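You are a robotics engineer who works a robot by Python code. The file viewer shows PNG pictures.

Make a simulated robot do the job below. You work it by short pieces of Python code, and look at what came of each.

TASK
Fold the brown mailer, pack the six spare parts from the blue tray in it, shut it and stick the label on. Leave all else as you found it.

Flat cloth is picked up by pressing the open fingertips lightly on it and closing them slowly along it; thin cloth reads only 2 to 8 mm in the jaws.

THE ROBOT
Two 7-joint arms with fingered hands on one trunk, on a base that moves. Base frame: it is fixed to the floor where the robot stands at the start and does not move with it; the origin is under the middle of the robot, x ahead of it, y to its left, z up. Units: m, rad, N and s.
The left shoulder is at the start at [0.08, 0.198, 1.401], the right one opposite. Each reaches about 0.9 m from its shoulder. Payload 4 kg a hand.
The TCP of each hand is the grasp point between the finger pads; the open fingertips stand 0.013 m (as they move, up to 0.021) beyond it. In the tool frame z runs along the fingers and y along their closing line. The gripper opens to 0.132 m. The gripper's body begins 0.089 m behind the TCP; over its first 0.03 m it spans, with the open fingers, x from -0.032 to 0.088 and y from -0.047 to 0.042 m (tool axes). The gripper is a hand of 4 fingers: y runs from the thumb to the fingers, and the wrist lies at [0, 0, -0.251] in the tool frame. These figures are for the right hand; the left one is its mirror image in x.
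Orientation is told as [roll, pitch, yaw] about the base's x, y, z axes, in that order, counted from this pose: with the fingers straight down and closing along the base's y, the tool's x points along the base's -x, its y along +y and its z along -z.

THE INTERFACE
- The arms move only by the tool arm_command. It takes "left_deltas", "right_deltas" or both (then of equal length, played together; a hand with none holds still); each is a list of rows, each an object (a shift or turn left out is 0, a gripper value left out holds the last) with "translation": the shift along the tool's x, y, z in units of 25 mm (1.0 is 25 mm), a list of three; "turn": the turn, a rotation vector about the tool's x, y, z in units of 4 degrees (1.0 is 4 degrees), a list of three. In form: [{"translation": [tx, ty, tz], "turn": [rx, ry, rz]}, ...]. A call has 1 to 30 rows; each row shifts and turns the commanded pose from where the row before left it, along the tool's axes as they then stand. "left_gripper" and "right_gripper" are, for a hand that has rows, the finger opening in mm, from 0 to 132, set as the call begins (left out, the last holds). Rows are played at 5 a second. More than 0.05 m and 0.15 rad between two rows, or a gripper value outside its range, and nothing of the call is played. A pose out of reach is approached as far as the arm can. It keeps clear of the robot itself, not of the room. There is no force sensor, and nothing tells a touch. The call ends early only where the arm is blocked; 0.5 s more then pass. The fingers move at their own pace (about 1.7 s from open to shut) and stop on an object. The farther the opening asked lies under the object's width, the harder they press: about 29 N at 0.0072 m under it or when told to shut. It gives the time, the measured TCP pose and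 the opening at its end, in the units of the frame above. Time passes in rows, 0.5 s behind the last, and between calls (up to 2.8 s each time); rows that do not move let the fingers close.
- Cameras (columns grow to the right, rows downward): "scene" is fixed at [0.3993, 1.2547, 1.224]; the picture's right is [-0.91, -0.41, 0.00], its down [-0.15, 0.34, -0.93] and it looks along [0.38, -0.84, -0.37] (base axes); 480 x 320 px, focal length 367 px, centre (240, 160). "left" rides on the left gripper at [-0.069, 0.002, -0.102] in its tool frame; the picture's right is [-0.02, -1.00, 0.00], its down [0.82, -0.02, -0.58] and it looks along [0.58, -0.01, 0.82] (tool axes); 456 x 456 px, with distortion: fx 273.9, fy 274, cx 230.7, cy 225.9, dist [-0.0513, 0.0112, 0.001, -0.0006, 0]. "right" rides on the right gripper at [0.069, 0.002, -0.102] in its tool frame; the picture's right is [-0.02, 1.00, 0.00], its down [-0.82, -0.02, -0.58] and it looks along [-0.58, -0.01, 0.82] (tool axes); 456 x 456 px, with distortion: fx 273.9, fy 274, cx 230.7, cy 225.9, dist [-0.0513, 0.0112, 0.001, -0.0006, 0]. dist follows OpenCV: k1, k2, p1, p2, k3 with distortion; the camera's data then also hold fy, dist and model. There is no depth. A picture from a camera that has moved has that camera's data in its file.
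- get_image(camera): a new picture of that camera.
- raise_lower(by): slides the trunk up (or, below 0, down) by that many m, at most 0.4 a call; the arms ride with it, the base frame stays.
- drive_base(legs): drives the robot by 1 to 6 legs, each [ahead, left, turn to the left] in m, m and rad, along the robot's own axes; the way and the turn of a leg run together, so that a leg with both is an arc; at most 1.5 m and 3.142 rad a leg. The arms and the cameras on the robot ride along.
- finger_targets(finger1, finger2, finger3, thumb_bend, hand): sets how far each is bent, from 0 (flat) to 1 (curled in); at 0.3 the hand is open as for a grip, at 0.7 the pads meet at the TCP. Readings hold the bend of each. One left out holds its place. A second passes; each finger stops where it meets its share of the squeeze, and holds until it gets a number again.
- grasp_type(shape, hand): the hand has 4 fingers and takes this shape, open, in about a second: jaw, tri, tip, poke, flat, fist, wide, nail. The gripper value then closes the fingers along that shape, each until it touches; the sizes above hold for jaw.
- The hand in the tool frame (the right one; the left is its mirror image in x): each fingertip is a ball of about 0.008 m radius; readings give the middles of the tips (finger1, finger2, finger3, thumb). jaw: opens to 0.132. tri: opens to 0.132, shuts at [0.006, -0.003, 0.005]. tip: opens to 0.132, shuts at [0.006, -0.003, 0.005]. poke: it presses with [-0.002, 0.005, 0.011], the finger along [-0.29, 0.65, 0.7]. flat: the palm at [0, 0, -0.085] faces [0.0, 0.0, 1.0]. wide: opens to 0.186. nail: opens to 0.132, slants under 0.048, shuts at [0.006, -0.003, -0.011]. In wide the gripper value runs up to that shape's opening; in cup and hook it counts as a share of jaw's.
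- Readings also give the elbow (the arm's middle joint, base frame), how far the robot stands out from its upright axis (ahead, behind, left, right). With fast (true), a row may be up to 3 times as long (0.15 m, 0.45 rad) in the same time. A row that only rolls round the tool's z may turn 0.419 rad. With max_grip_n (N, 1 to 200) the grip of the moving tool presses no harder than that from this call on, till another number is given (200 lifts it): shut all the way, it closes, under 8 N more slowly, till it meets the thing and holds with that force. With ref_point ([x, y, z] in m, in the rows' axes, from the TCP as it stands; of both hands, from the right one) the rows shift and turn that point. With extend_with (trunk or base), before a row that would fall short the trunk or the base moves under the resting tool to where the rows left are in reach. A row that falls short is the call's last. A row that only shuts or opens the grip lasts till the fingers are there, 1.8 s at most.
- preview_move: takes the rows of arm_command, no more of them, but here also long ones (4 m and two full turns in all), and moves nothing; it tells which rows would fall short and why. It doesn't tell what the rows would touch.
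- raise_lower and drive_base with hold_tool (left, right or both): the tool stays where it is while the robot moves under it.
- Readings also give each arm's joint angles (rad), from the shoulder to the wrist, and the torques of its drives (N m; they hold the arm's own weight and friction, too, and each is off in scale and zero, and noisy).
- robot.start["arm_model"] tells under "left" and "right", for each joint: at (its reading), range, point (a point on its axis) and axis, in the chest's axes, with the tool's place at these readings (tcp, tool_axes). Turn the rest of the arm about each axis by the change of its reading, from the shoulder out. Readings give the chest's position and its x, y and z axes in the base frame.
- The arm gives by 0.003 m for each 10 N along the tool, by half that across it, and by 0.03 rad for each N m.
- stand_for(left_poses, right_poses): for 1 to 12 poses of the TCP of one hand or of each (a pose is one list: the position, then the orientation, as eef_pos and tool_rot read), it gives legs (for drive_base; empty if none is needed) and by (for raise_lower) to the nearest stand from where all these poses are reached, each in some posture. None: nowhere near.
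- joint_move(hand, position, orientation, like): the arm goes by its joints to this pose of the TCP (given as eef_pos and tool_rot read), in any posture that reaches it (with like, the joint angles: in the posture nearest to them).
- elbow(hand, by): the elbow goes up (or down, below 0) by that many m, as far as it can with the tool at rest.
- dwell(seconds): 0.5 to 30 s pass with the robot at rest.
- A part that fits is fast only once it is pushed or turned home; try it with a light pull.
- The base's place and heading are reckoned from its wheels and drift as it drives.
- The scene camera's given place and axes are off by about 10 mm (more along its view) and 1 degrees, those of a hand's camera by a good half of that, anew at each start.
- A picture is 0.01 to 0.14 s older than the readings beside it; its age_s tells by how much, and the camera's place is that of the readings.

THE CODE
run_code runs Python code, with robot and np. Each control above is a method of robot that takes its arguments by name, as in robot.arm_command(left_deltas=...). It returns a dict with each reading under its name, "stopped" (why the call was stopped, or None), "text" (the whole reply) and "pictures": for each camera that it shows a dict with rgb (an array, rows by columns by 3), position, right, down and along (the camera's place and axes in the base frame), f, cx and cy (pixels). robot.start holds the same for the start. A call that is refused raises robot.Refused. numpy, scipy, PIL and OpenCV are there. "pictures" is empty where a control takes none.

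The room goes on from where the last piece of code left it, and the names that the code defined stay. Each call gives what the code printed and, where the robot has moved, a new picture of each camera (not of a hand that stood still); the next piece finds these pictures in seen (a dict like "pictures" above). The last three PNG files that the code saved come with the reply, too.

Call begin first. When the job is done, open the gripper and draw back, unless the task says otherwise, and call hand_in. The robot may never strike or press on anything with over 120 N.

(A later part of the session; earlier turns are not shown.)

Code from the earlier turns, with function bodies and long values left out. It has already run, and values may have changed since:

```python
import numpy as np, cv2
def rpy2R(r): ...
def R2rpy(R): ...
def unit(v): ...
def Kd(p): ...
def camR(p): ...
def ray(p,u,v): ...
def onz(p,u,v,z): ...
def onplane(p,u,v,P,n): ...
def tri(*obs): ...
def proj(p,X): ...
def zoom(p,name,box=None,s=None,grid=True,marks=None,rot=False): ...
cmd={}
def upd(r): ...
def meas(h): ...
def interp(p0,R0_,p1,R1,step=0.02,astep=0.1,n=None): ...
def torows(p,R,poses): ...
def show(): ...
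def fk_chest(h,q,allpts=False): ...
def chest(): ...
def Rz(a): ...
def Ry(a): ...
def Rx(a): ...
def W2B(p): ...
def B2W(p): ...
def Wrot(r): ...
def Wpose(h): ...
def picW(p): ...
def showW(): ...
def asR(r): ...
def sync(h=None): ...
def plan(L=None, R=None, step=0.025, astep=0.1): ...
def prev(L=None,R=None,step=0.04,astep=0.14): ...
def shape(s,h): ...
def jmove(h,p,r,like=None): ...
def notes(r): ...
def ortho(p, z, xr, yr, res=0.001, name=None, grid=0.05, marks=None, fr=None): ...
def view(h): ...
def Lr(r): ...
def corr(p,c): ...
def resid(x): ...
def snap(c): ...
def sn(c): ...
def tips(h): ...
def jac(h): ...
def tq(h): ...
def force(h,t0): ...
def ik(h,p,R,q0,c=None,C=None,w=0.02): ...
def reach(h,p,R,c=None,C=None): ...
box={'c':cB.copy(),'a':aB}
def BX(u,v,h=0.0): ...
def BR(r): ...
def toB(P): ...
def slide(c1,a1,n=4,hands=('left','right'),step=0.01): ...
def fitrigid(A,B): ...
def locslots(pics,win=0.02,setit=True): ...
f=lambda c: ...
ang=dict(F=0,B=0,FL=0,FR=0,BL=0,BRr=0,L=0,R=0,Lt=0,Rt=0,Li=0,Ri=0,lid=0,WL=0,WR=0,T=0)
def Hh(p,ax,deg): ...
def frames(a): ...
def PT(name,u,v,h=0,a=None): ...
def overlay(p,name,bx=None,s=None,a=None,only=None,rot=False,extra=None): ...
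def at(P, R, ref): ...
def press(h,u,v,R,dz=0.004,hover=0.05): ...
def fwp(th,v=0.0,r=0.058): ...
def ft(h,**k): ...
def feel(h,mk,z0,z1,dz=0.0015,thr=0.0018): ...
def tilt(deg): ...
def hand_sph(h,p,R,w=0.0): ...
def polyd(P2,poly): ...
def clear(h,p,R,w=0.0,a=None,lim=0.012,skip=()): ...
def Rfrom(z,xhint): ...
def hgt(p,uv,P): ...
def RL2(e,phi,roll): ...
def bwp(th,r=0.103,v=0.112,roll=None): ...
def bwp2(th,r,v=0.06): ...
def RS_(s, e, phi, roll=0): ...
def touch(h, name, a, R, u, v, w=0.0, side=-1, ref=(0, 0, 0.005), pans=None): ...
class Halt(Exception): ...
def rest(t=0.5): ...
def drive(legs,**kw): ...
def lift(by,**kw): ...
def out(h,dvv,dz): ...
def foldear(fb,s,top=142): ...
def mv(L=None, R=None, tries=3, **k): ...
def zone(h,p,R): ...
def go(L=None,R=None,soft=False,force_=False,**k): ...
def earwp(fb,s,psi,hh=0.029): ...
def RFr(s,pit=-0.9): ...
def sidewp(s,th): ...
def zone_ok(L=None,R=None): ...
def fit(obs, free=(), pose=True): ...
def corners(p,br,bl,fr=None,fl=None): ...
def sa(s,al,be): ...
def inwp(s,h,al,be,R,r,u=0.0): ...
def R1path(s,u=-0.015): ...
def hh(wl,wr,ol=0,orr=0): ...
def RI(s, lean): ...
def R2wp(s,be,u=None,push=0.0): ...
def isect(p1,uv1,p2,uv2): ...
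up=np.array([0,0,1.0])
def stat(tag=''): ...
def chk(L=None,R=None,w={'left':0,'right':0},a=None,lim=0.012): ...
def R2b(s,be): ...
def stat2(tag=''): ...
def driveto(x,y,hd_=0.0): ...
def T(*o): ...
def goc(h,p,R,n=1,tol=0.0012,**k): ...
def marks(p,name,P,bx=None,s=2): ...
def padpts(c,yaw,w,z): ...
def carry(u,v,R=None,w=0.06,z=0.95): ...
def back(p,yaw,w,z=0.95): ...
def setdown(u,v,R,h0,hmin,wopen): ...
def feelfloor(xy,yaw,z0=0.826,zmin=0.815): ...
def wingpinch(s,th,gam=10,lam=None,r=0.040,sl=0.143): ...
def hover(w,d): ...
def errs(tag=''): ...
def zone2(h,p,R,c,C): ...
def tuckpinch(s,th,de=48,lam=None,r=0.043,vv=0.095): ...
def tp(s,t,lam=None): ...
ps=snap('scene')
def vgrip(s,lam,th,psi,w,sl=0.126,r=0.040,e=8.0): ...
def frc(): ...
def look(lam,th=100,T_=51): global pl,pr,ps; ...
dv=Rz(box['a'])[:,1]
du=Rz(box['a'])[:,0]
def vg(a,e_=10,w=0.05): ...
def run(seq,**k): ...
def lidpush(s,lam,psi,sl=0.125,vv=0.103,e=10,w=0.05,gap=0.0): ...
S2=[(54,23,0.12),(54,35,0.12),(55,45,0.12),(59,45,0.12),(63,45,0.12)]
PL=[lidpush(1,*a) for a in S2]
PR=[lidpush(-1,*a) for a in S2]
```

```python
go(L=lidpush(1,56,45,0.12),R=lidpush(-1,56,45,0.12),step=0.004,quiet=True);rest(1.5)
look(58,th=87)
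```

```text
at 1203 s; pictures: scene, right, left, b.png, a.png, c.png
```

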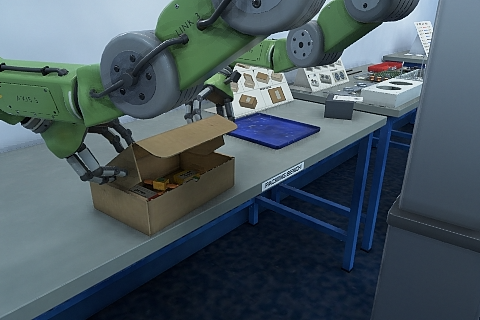

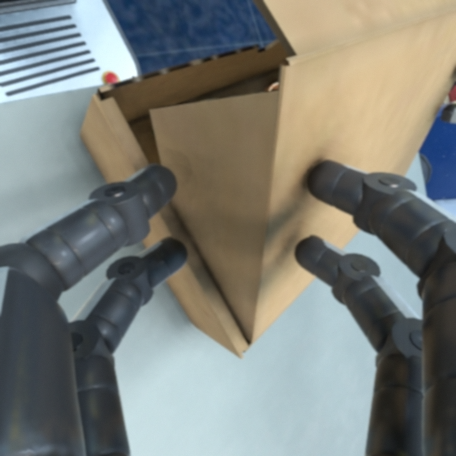

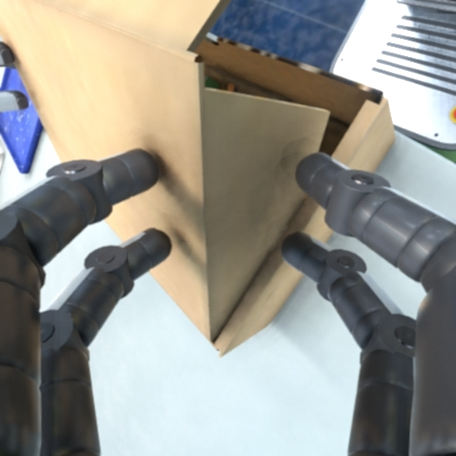

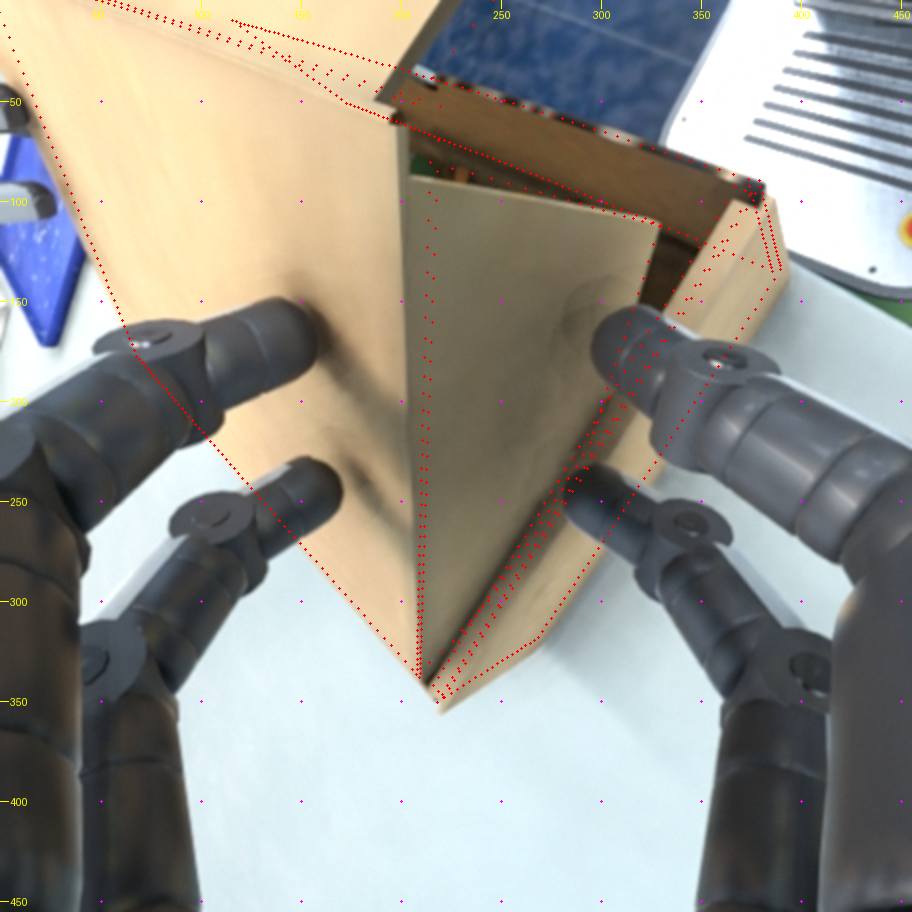

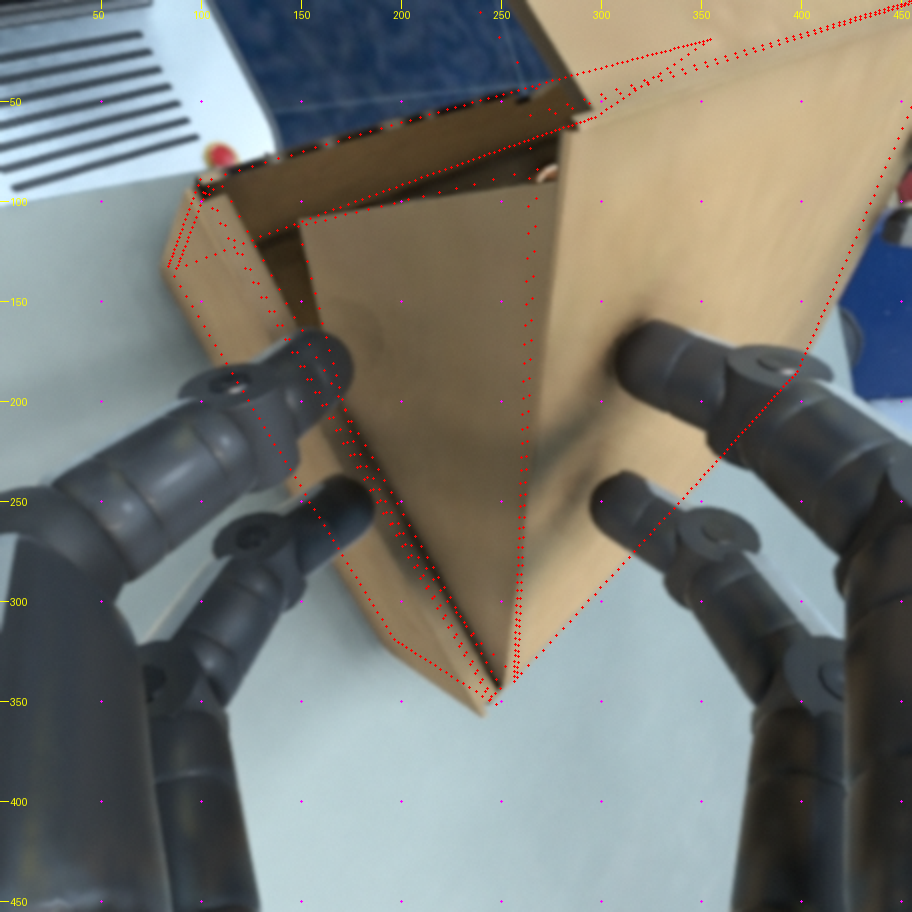

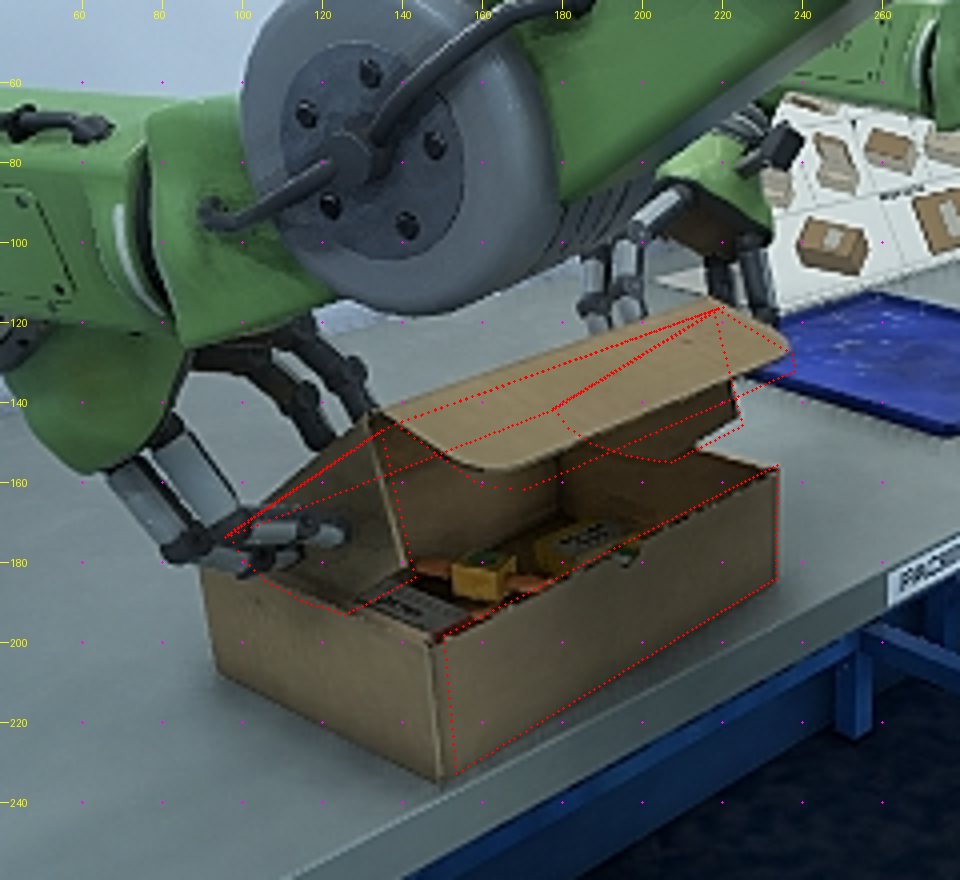

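```python
go(L=lidpush(1,61,45,0.12),R=lidpush(-1,61,45,0.12),step=0.004,quiet=True)
ang.update(lid=60,WL=87,WR=87,T=50)
def tuckpush(lam,th,r=0.05,v=0.0,pit=0.0,w=0.05):
    R=BR([0,pit,0]);return touch('right','T',{'lid':lam,'T':th},R,0.351+r,v,w=w,side=-1,ref=(-0.018,0,0.005))
for v_,pit in ((0.0,0.0),(0.02,0.0),(0.0,0.1)):
    TS=[(60,48),(60,70),(60,90),(61,105),(66,105),(71,103)]
    PT_=[tuckpush(*a,v=v_,pit=pit) for a in TS]
    pathR=[(cmd['right'][0]+[0,0,0.05],None),(BX(-0.04,-0.03,0.225),PT_[0][1]),(PT_[0][0]+[0,0,0.05],None),(PT_[0][0]+[0,0,0.012],None)]
    print(v_,pit,[np.round(zone('right',*w),2).tolist() for w in PT_[:2]],[toB(w[0]).round(3).tolist() for w in PT_])
    chk(R=pathR,w={'left':0.05,'right':0.05});print(prev(R=pathR+PT_),zone_ok(R=pathR+PT_))
print([clear('right',*w,0.05,a={'lid':a[0],'T':a[1]}) for a,w in zip(TS,PT_)])
```

```text
0.0 0.0 [[0.31, -0.68], [0.31, -0.67]] [[-0.129, 0.0, 0.17], [-0.123, 0.0, 0.151], [-0.112, 0.0, 0.138], [-0.102, 0.0, 0.127], [-0.105, 0.0, 0.112], [-0.109, 0.0, 0.096]]
n 25 {('right', 'lid'): ('tip', 3, 5), ('right', 'WR'): ('tip', 3, 5), 'hh': (96, 'fing1', 'fing0', 16), ('right', 'T'): ('tip', 6, 6)}
every row is in reach
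True True
0.02 0.0 [[0.32, -0.73], [0.33, -0.71]] [[-0.129, 0.02, 0.17], [-0.123, 0.02, 0.151], [-0.112, 0.02, 0.138], [-0.102, 0.02, 0.127], [-0.105, 0.02, 0.112], [-0.109, 0.02, 0.096]]
n 25 {('right', 'lid'): ('tip', 3, 5), ('right', 'WR'): ('tip', 3, 5), 'hh': (89, 'tip', 'fing0', 24), ('right', 'T'): ('tip', 6, 6)}
every row is in reach
True True
0.0 0.1 [[0.33, -0.63], [0.34, -0.62]] [[-0.129, 0.0, 0.171], [-0.123, 0.0, 0.153], [-0.112, 0.0, 0.139], [-0.101, 0.0, 0.129], [-0.105, 0.0, 0.113], [-0.109, 0.0, 0.098]]
n 25 {('right', 'lid'): ('tip', 3, 5), ('right', 'WR'): ('tip', 3, 5), 'hh': (96, 'fing1', 'fing0', 16), ('right', 'T'): ('tip', 7, 6)}
every row is in reach
True True
[{'T': ('tip', 0)}, {'T': ('tip', 0)}, {'T': ('tip', 0)}, {'lid': ('fing2', 7), 'T': ('tip', 0)}, {'lid': ('fing2', 4), 'T': ('fing0', 0)}, {'F': ('tip', 4), 'lid': ('fing2', 2), 'T': ('fing0', 0)}]
at 1204 s; pictures: scene, right, left
```

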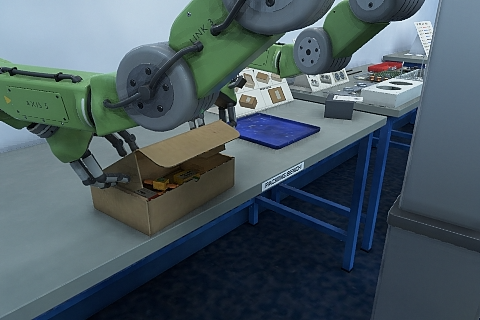

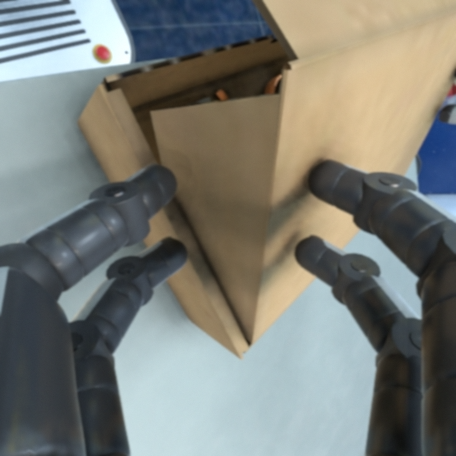

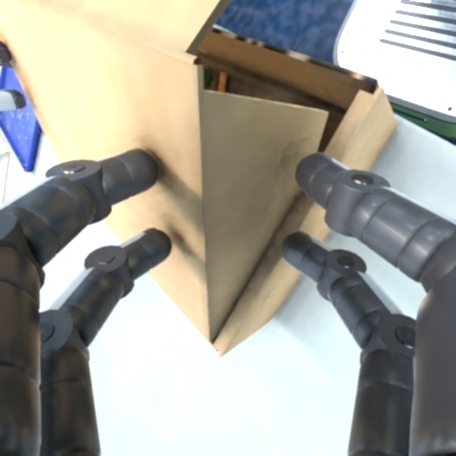

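```python
w0=tuckpush(60,48)
pathR=[(cmd['right'][0]+[0,0,0.06]-0.01*dv,None),(BX(-0.03,-0.09,0.225),w0[1]),(BX(-0.06,-0.01,0.22),None),(w0[0]+[0,0,0.04],None),(w0[0]+[0,0,0.015],None)]
chk(R=pathR,w={'left':0.05,'right':0.05})
if prev(R=pathR) and zone_ok(R=pathR):
    go(R=pathR,step=0.02);rest()
    pr=snap('right');overlay(pr,'a.png',None,2,only=['lid','T','F','Lt','Rt'])
    pl=snap('left');overlay(pl,'b.png',None,2,only=['lid','T','F','Lt','WL'])
```

```text
n 29 {('right', 'lid'): ('tip', 7, 0), 'hh': (84, 'fing1', 'fing0', 21)}
every row is in reach
right [0.5085 0.8413 0.9868] [0.001 0.    0.128] err mm [ 0.2  0.7 -2.2] rad [0.001 0.    0.004] w 0.0496
at 1209 s; pictures: scene, right, a.png, b.png
```

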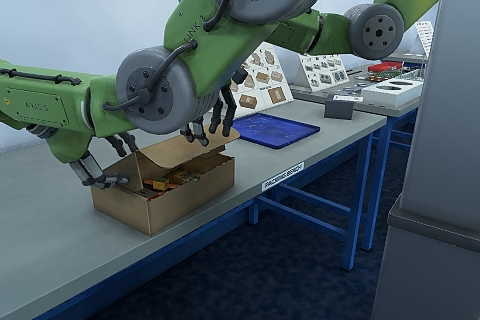

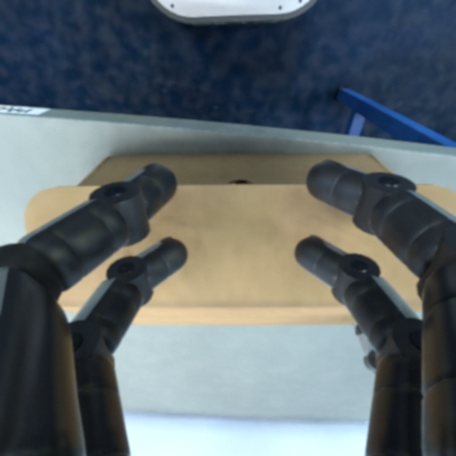

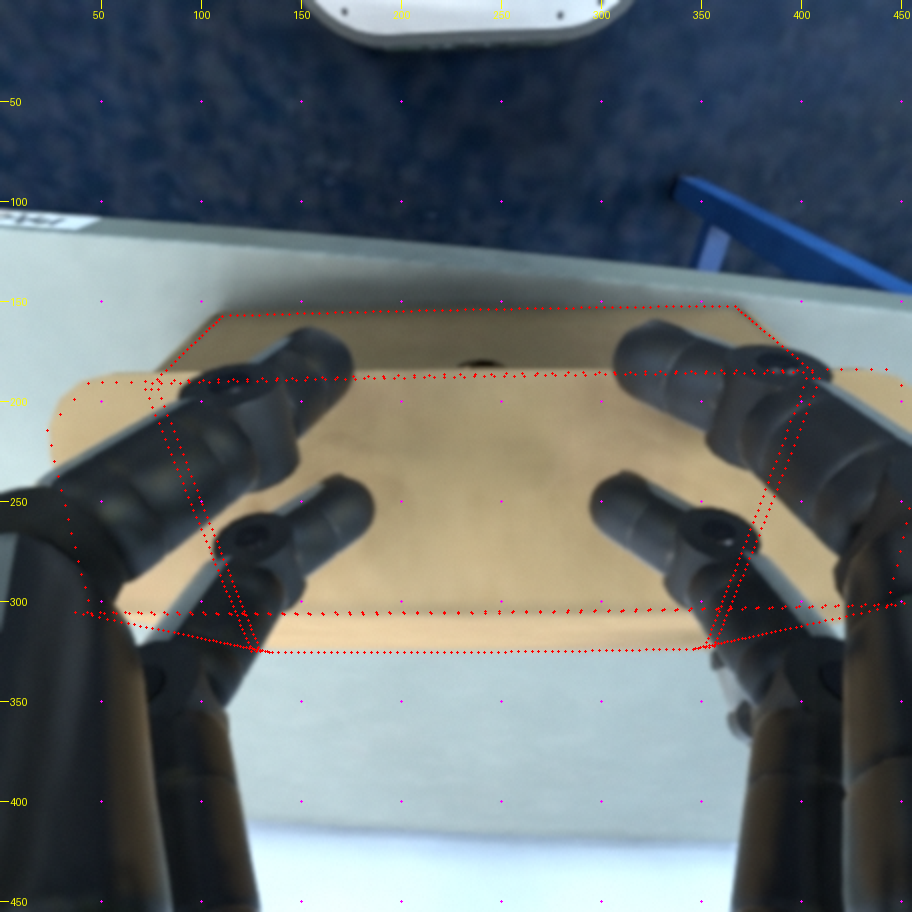

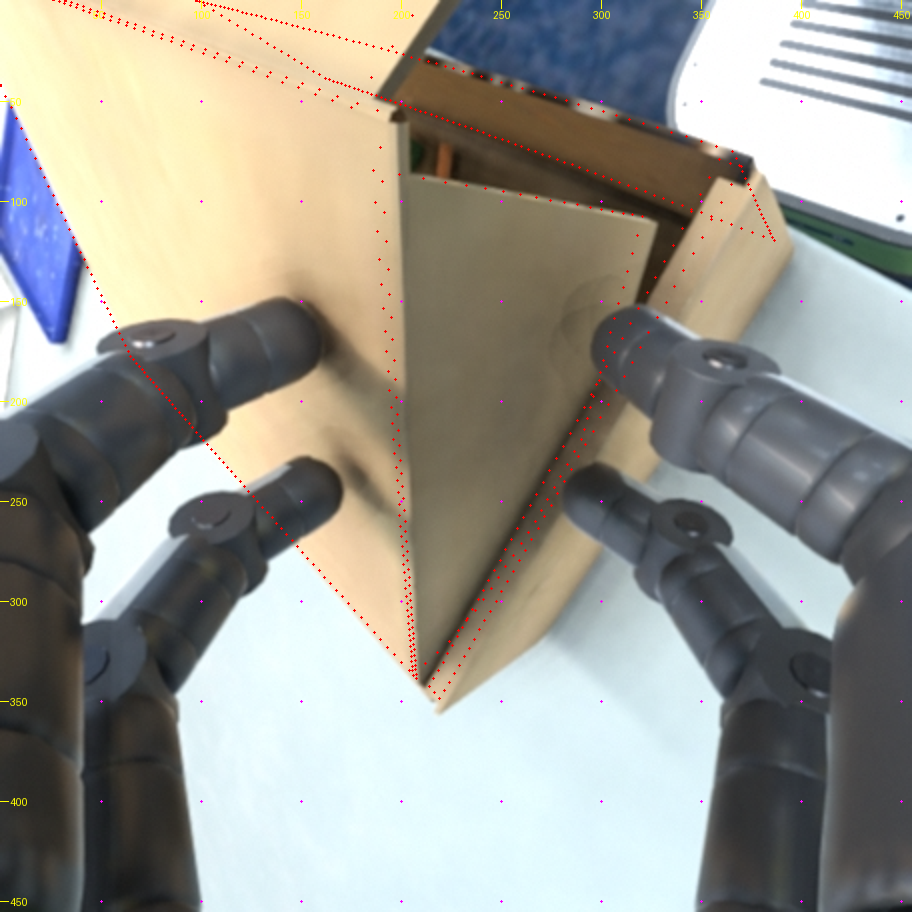

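```python
ang['lid']=61;tR0=tq('right')
for th in (50,60,70,80,88):
    go(R=tuckpush(61,th,r=0.052),step=0.005,quiet=True);print(th,((Wpose('right')[0]-cmd['right'][0])@Rz(box['a'])*1000).round(1),(force('right',tR0)@Rz(box['a'])).round(1))
look(61,th=87,T_=88)
```

```text
50 [ 0.2  1.4 -2.5] [ 2.  -0.3 -2.4]
60 [-0.2  1.9 -1.8] [ 2.1  2.  -3.9]
70 [ 0.2  0.5 -2.1] [ 4.1  1.2 -4. ]
80 [ 0.   0.3 -0.6] [ 7.3  2.  -6.1]
88 [ 0.6 -0.7 -1.3] [ 3.4  1.4 -3.4]
at 1214 s; pictures: scene, right, b.png, a.png, c.png
```

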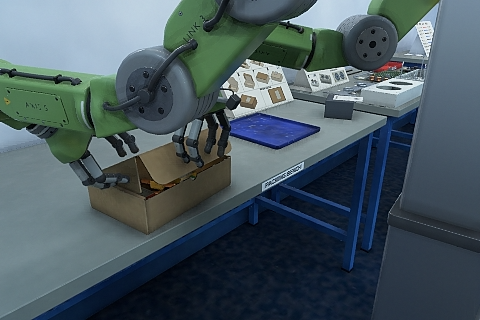

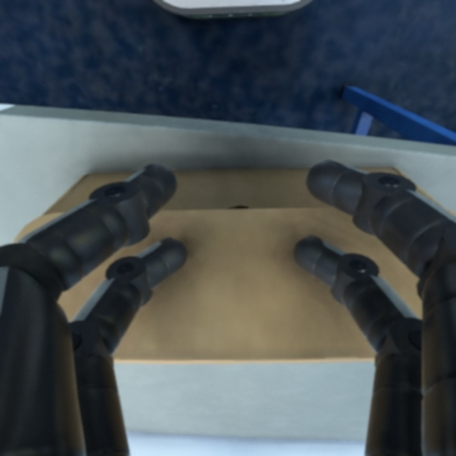

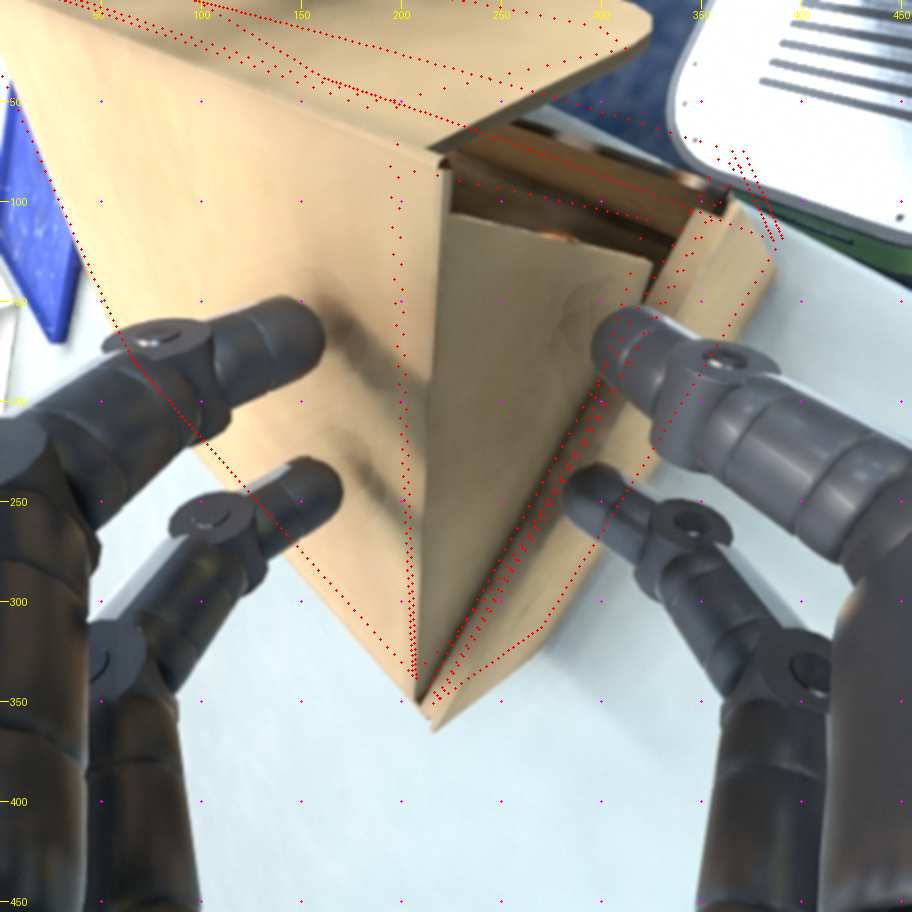

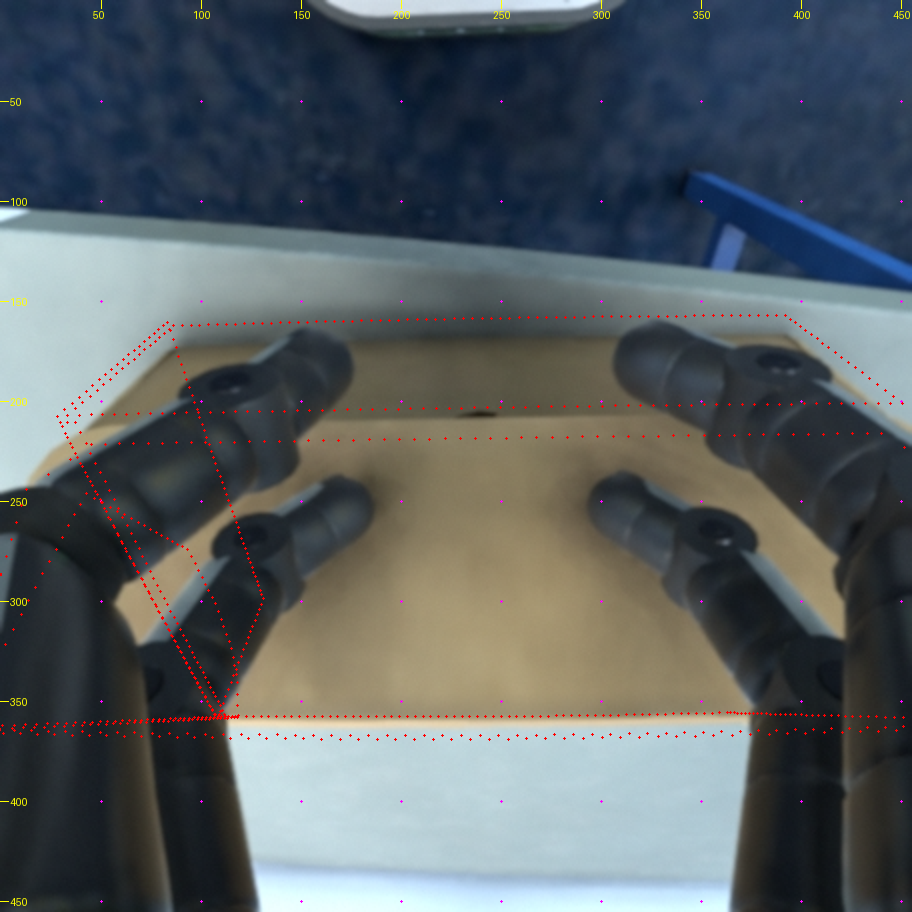

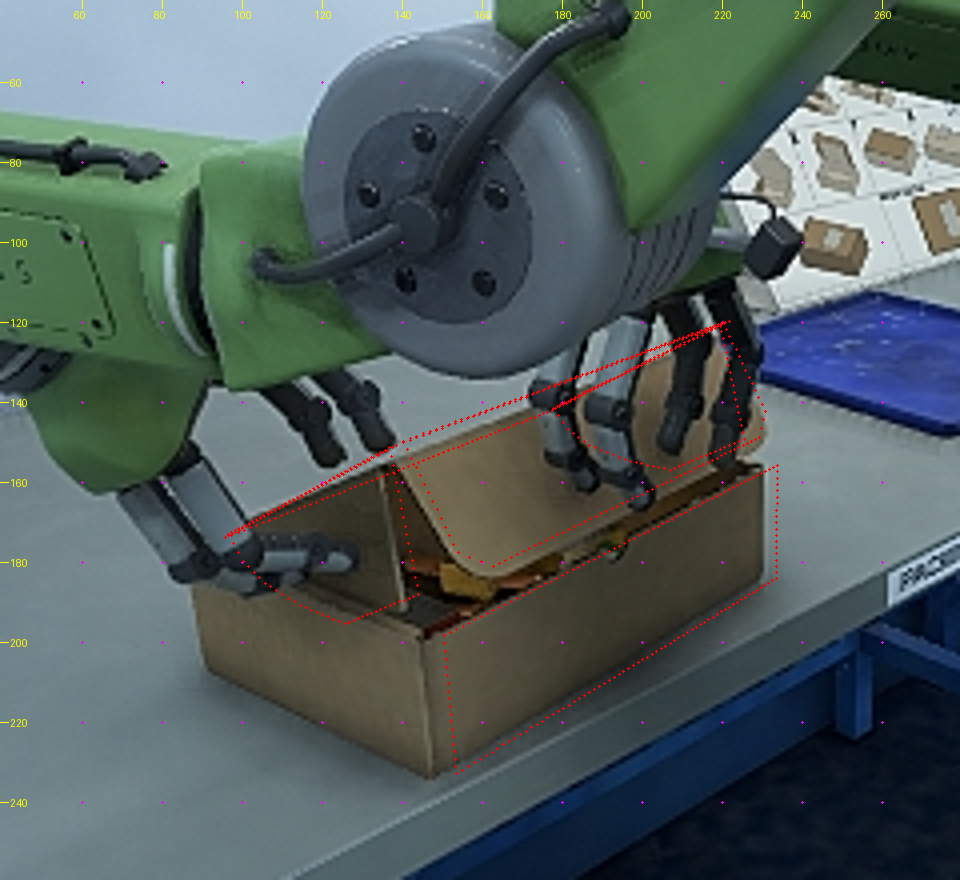

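```python
fit([(pr,(88,174),'base',(-0.094,-0.139)),(pr,(391,167),'base',(-0.094,0.139)),(pl,(366,99),'L',(-0.094,0.219)),(pl,(216,363),'L',(0.094,0.219)),(pl,(220,78),'lid',(0.351,0.128)),(pl,(325,130),'WL',(0.32,0.198))],free=('lid','WL'))
dv=Rz(box['a'])[:,1];du=Rz(box['a'])[:,0];RB=BR([0,0,0])
for T_ in (70,75,80): print(T_,proj(pr,PT('T',0.423,0,0,{**ang,'T':T_})).round(1))
def span(lam,sig,v,hr=0.066,w=0.125,ur=0.1025,flip=False):
    # lower finger pair: rear tip behind the back wall, front tip on the lid
    Lr_=w+0.016;Rr=np.array([ur,v,hr]);l=np.radians(lam)
    f=lambda s:np.array([0.092-s*np.sin(l)+0.0097*np.cos(l),v,0.079+s*np.cos(l)+0.0097*np.sin(l)])
    ss=np.linspace(0.05,0.17,241);s=ss[np.argmin([abs(np.linalg.norm(f(x)-Rr)-Lr_) for x in ss])]
    y=unit(f(s)-Rr);n=np.cross(y,[0,1,0]);n*=np.sign(n[2]);sg=np.radians(sig)
    z=-np.cos(sg)*n-np.sin(sg)*np.array([0,1,0]);upx=np.sin(sg)*n-np.cos(sg)*np.array([0,1,0])
    R=BR(Rfrom(z,upx if flip else -upx));mid=(f(s)+Rr)/2+0.018*upx-0.005*z
    return (BX(*mid),R)
for sig in (0,25,50):
    for v_ in (0.05,0.09):
        w=span(66,sig,v_);q,e,pts=reach('left',*w);print(sig,v_,toB(w[0]).round(3),q.round(2),round(e*1000,1),clear('left',*w,0.125,a={'lid':66,'T':75}),hh(w,cmd['right'],0.125,0.05))
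```

```text
box [0.6468 0.8602] 0.1405 {'lid': np.float64(64.5), 'WL': np.float64(86.4)} res [-1.  -0.6  3.9 -3.5 -1.9 -7.1 -1.1  0.8  0.7  3.9 -0.9  1.9]
70 [[241.8 206.2]]
75 [[241.7 209.4]]
80 [[241.7 213.2]]
0 0.05 [0.045 0.032 0.107] [-0.29  1.1  -0.21  0.33  2.56  2.14  2.69] 4.7 {'B': ('tip', 0), 'lid': ('tip', -1)} (73, 'tip', 'fing1')
0 0.09 [0.045 0.072 0.107] [-0.22  0.92  0.03  0.32  0.92 -2.24  1.03] 0.1 {'B': ('tip', 0), 'lid': ('tip', -1)} (74, 'tip', 'fing1')
25 0.05 [0.048 0.036 0.113] [-0.1   0.69  0.28  0.32  1.27 -2.19  0.98] 0.1 {'B': ('tip', 0), 'lid': ('tip', -1)} (73, 'tip', 'fing1')
25 0.09 [0.048 0.076 0.113] [-0.03  0.66  0.31  0.33  1.28 -2.26  0.97] 0.1 {'B': ('tip', 0), 'lid': ('tip', -1)} (82, 'tip', 'fing1')
50 0.05 [0.051 0.042 0.117] [ 0.07  0.59  0.3   0.29  1.58 -2.12  0.81] 0.1 {'B': ('tip', 0), 'lid': ('tip', -1)} (73, 'tip', 'fing1')
50 0.09 [0.051 0.082 0.117] [ 0.15  0.64  0.26  0.26  1.57 -2.18  0.78] 0.2 {'B': ('tip', 0), 'lid': ('tip', -1)} (86, 'tip', 'fing1')
at 1214 s; pictures: none, as the robot has not moved
```

```python
ang.update(lid=65.5,T=75)
ws=span(63,38,0.03,ur=0.108,w=0.130)
pathL=[(cmd['left'][0]+[0,0,0.06]+0.01*dv,None),(hover(ws,0.075)[0]+0.03*dv,ws[1]),hover(ws,0.03)]
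chk(L=pathL,w={'left':0.13,'right':0.05});print(clear('left',*ws,0.13))
if prev(L=pathL+[ws]) and zone_ok(L=pathL):
    go(L=pathL[0],quiet=True)
    go(L=pathL[1:],lg=130,step=0.02);rest()
    pl=snap('left');overlay(pl,'b.png',None,2,only=['lid','T','B','Lt','Rt'])
    pr=snap('right');overlay(pr,'a.png',None,2,only=['lid','T','F'])
```

```text
n 31 {'hh': (81, 'tip', 'fing2', 0)}
{'B': ('tip', 6), 'lid': ('tip', 4)}
every row is in reach
left [0.7108 0.9075 0.9403] [-0.682 -0.544 -1.   ] err mm [ 2.6  0.9 -1.8] rad [0.001 0.002 0.032] w 0.1303
at 1221 s; pictures: scene, left, b.png, a.png
```

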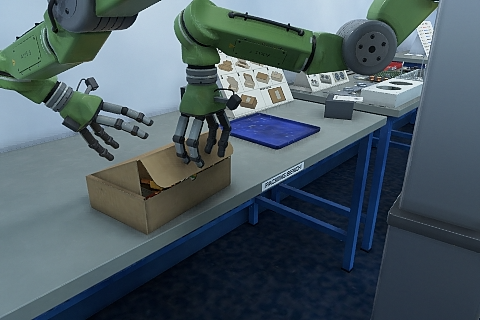

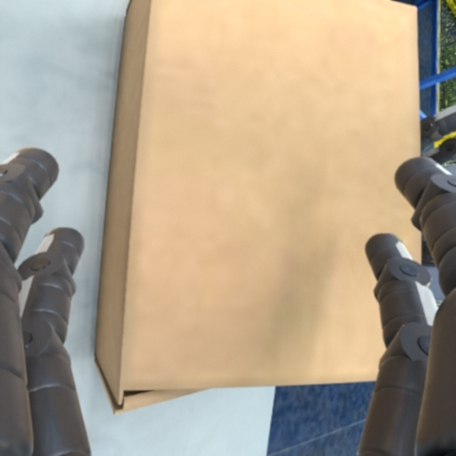

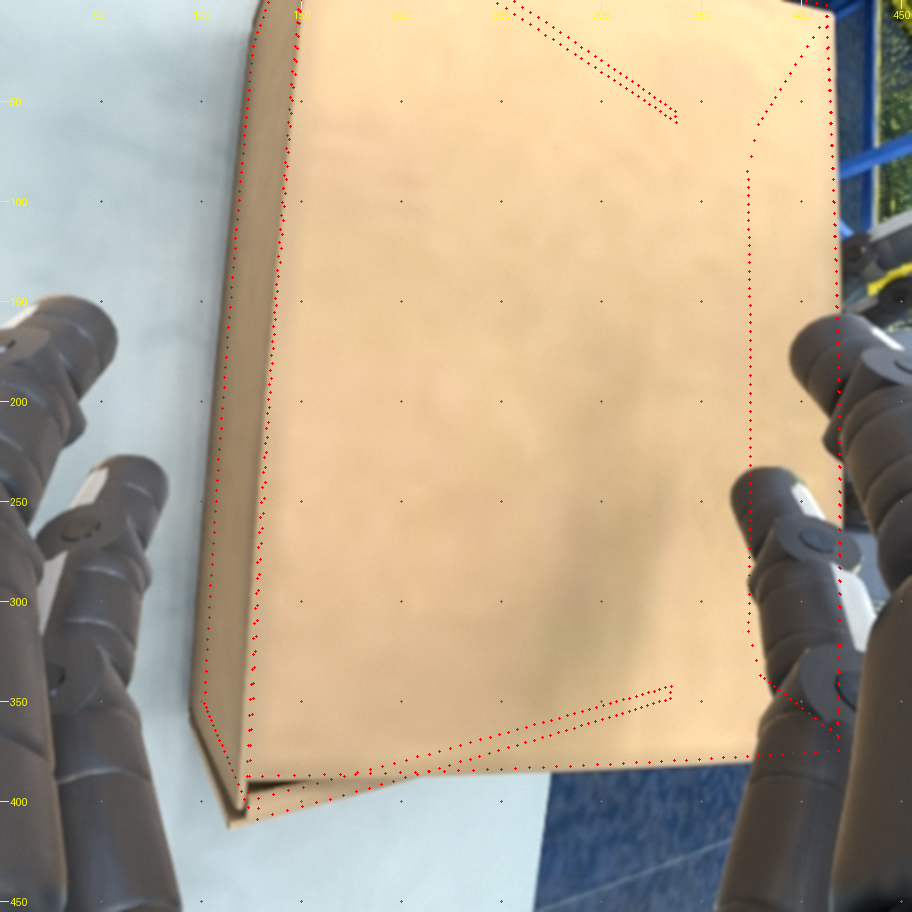

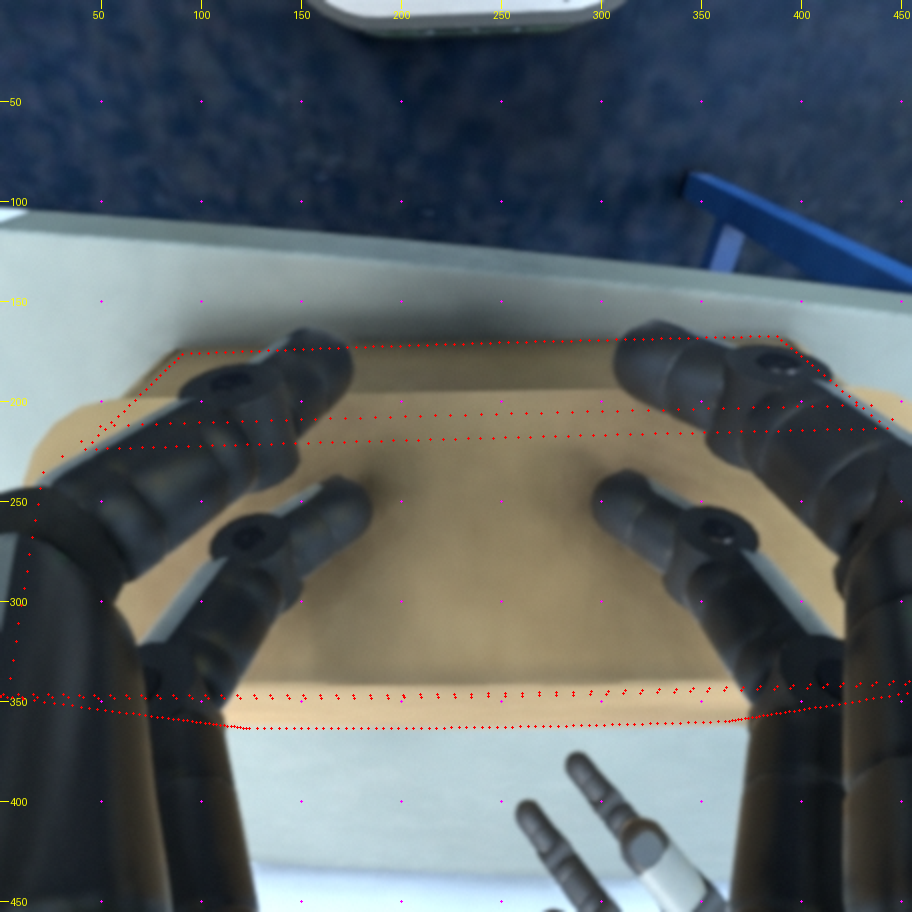

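```python
ws=span(57,38,0.03,ur=0.106,w=0.130,hr=0.062)
print(toB(ws[0]),clear('left',*ws,0.13,a={'lid':57}))
go(L=[hover(ws,0.015),ws],step=0.008,quiet=True);print(toB(tips('left')).round(4))
w1=tuckpush(57,48,r=0.064)
go(R=[(cmd['right'][0]-0.012*du+0.01*up,None),(w1[0]+0.008*up,None)],step=0.005,quiet=True);rest(1.5)
ang.update(lid=57,T=50)
pl=snap('left');overlay(pl,'b.png',None,2,only=['lid','T','B','Lt','Rt'])
pr=snap('right');overlay(pr,'a.png',None,2,only=['lid','T','F'])
ps=snap('scene');overlay(ps,'c.png',(40,40,280,260),4,only=['lid','WL','WR','T','F'])
```

```text
[0.0591842  0.01889411 0.11993872] {'B': ('tip', 4), 'lid': ('tip', -1)}
!! left hand out of reach, approached as far as the arm can: row 2 (row 2: the arm is stretched; short by 0.007 m and 0.07 rad)
left [0.7121 0.9036 0.937 ] [-0.749 -0.524 -0.966] w 0.1303 q [-0.012, 0.857, 0.192, 0.147, 1.461, -2.162, 0.948]
right [0.5217 0.8424 0.9379] [ 0.001 -0.002  0.128] w 0.0503 q [-0.651, -0.695, 1.267, 1.232, 0.813, -2.262, -0.098]
base [0.191 0.799] 0.134 chest z 1.4045 t 1221.5
Traceback (most recent call last):
  File "code182", line 3, in <module>
    go(L=[hover(ws,0.015),ws],step=0.008,quiet=True);print(toB(tips('left')).round(4))
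    ~~^^^^^^^^^^^^^^^^^^^^^^^^^^^^^^^^^^^^^^^^^^^^^^
  File "code70", line 16, in go
    if not ok and not soft: showW();raise Halt('move fell short')
                                    ^^^^^^^^^^^^^^^^^^^^^^^^^^^^^
Halt: move fell short
at 1222 s; pictures: scene, left
```

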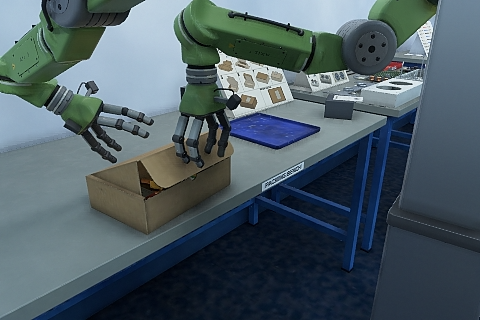

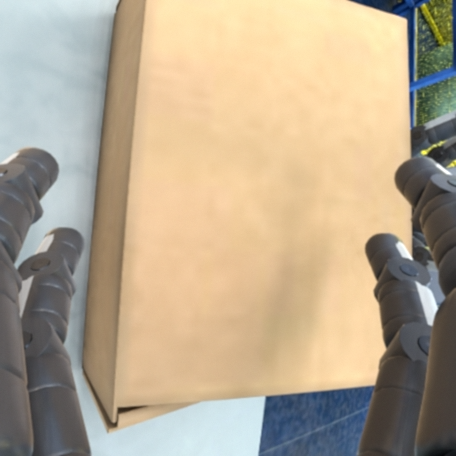

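```python
def span(lam,sig,v,hr=0.066,w=0.130,ur=0.1035,dvf=-0.04):
    Lr_=w+0.016;Rr=np.array([ur,v,hr]);l=np.radians(lam)
    f=lambda s:np.array([0.092-s*np.sin(l)+0.0097*np.cos(l),v+dvf,0.079+s*np.cos(l)+0.0097*np.sin(l)])
    ss=np.linspace(0.05,0.17,241);s=ss[np.argmin([abs(np.linalg.norm(f(x)-Rr)-Lr_) for x in ss])]
    y=unit(f(s)-Rr);n=unit(np.cross(y,[0,1,0]));n*=np.sign(n[2]);m=np.cross(n,y);m*=np.sign(m[1]);sg=np.radians(sig)
    z=-np.cos(sg)*n-np.sin(sg)*m;upx=np.sin(sg)*n-np.cos(sg)*m
    R=BR(Rfrom(z,-upx));mid=(f(s)+Rr)/2+0.018*upx-0.005*z
    return (BX(*mid),R)
for sig,dvf in ((45,-0.045),(55,-0.045)):
    ws=span(57,sig,0.04,ur=0.106,dvf=dvf);q,e,pts=reach('left',*ws)
    print(sig,toB(ws[0]).round(3),q.round(2),clear('left',*ws,0.13,a={'lid':57}),hh(ws,tuckpush(62,105),0.13,0.05))
    ok=prev(L=[hover(ws,0.02),ws,span(66,sig,0.04,dvf=dvf),span(78,sig,0.04,hr=0.05,dvf=dvf)])
```

```text
45 [0.064 0.009 0.12 ] [-0.04  0.35  0.78  0.2   1.42 -2.    1.21] {'B': ('tip', 4), 'lid': ('tip', -1)} (72, 'tip', 'fing1')
every row is in reach
55 [0.064 0.012 0.122] [ 0.02  0.2   0.87  0.24  1.51 -1.92  1.13] {'B': ('fing0', 3), 'lid': ('tip', -1)} (72, 'tip', 'fing1')
every row is in reach
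at 1222 s; pictures: scene
```

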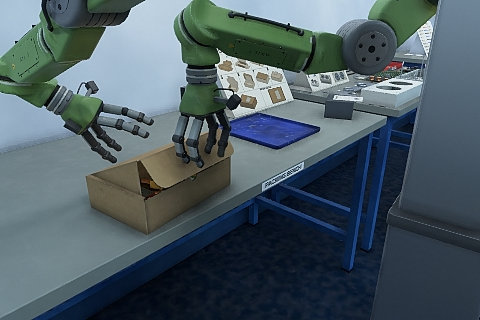

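```python
ws=span(57,45,0.04,ur=0.106,dvf=-0.045)
go(L=[hover(ws,0.022),ws],step=0.008);print(toB(tips('left')).round(4))
w1=tuckpush(57,48,r=0.064)
go(R=[(cmd['right'][0]-0.012*du+0.01*up,None),(w1[0]+0.008*up,None)],step=0.005,quiet=True);rest(1.5)
ang.update(lid=57,T=50)
pl=snap('left');overlay(pl,'b.png',None,2,only=['lid','T','B','Lt','Rt'])
pr=snap('right');overlay(pr,'a.png',None,2,only=['lid','T','F'])
ps=snap('scene');overlay(ps,'c.png',(40,40,280,260),4,only=['lid','WL','WR','T','F'])
```

```text
left [0.7075 0.8773 0.9235] [-0.709 -0.431 -0.7  ] err mm [-1.3 -0.5 -0.9] rad [ 0.     0.002 -0.006] w 0.1303
[[ 0.1259  0.0146  0.0794]
 [ 0.1045  0.0384  0.0647]
 [-0.0051 -0.005   0.1518]
 [ 0.017  -0.0285  0.167 ]]
at 1228 s; pictures: scene, right, left, b.png, a.png, c.png
```

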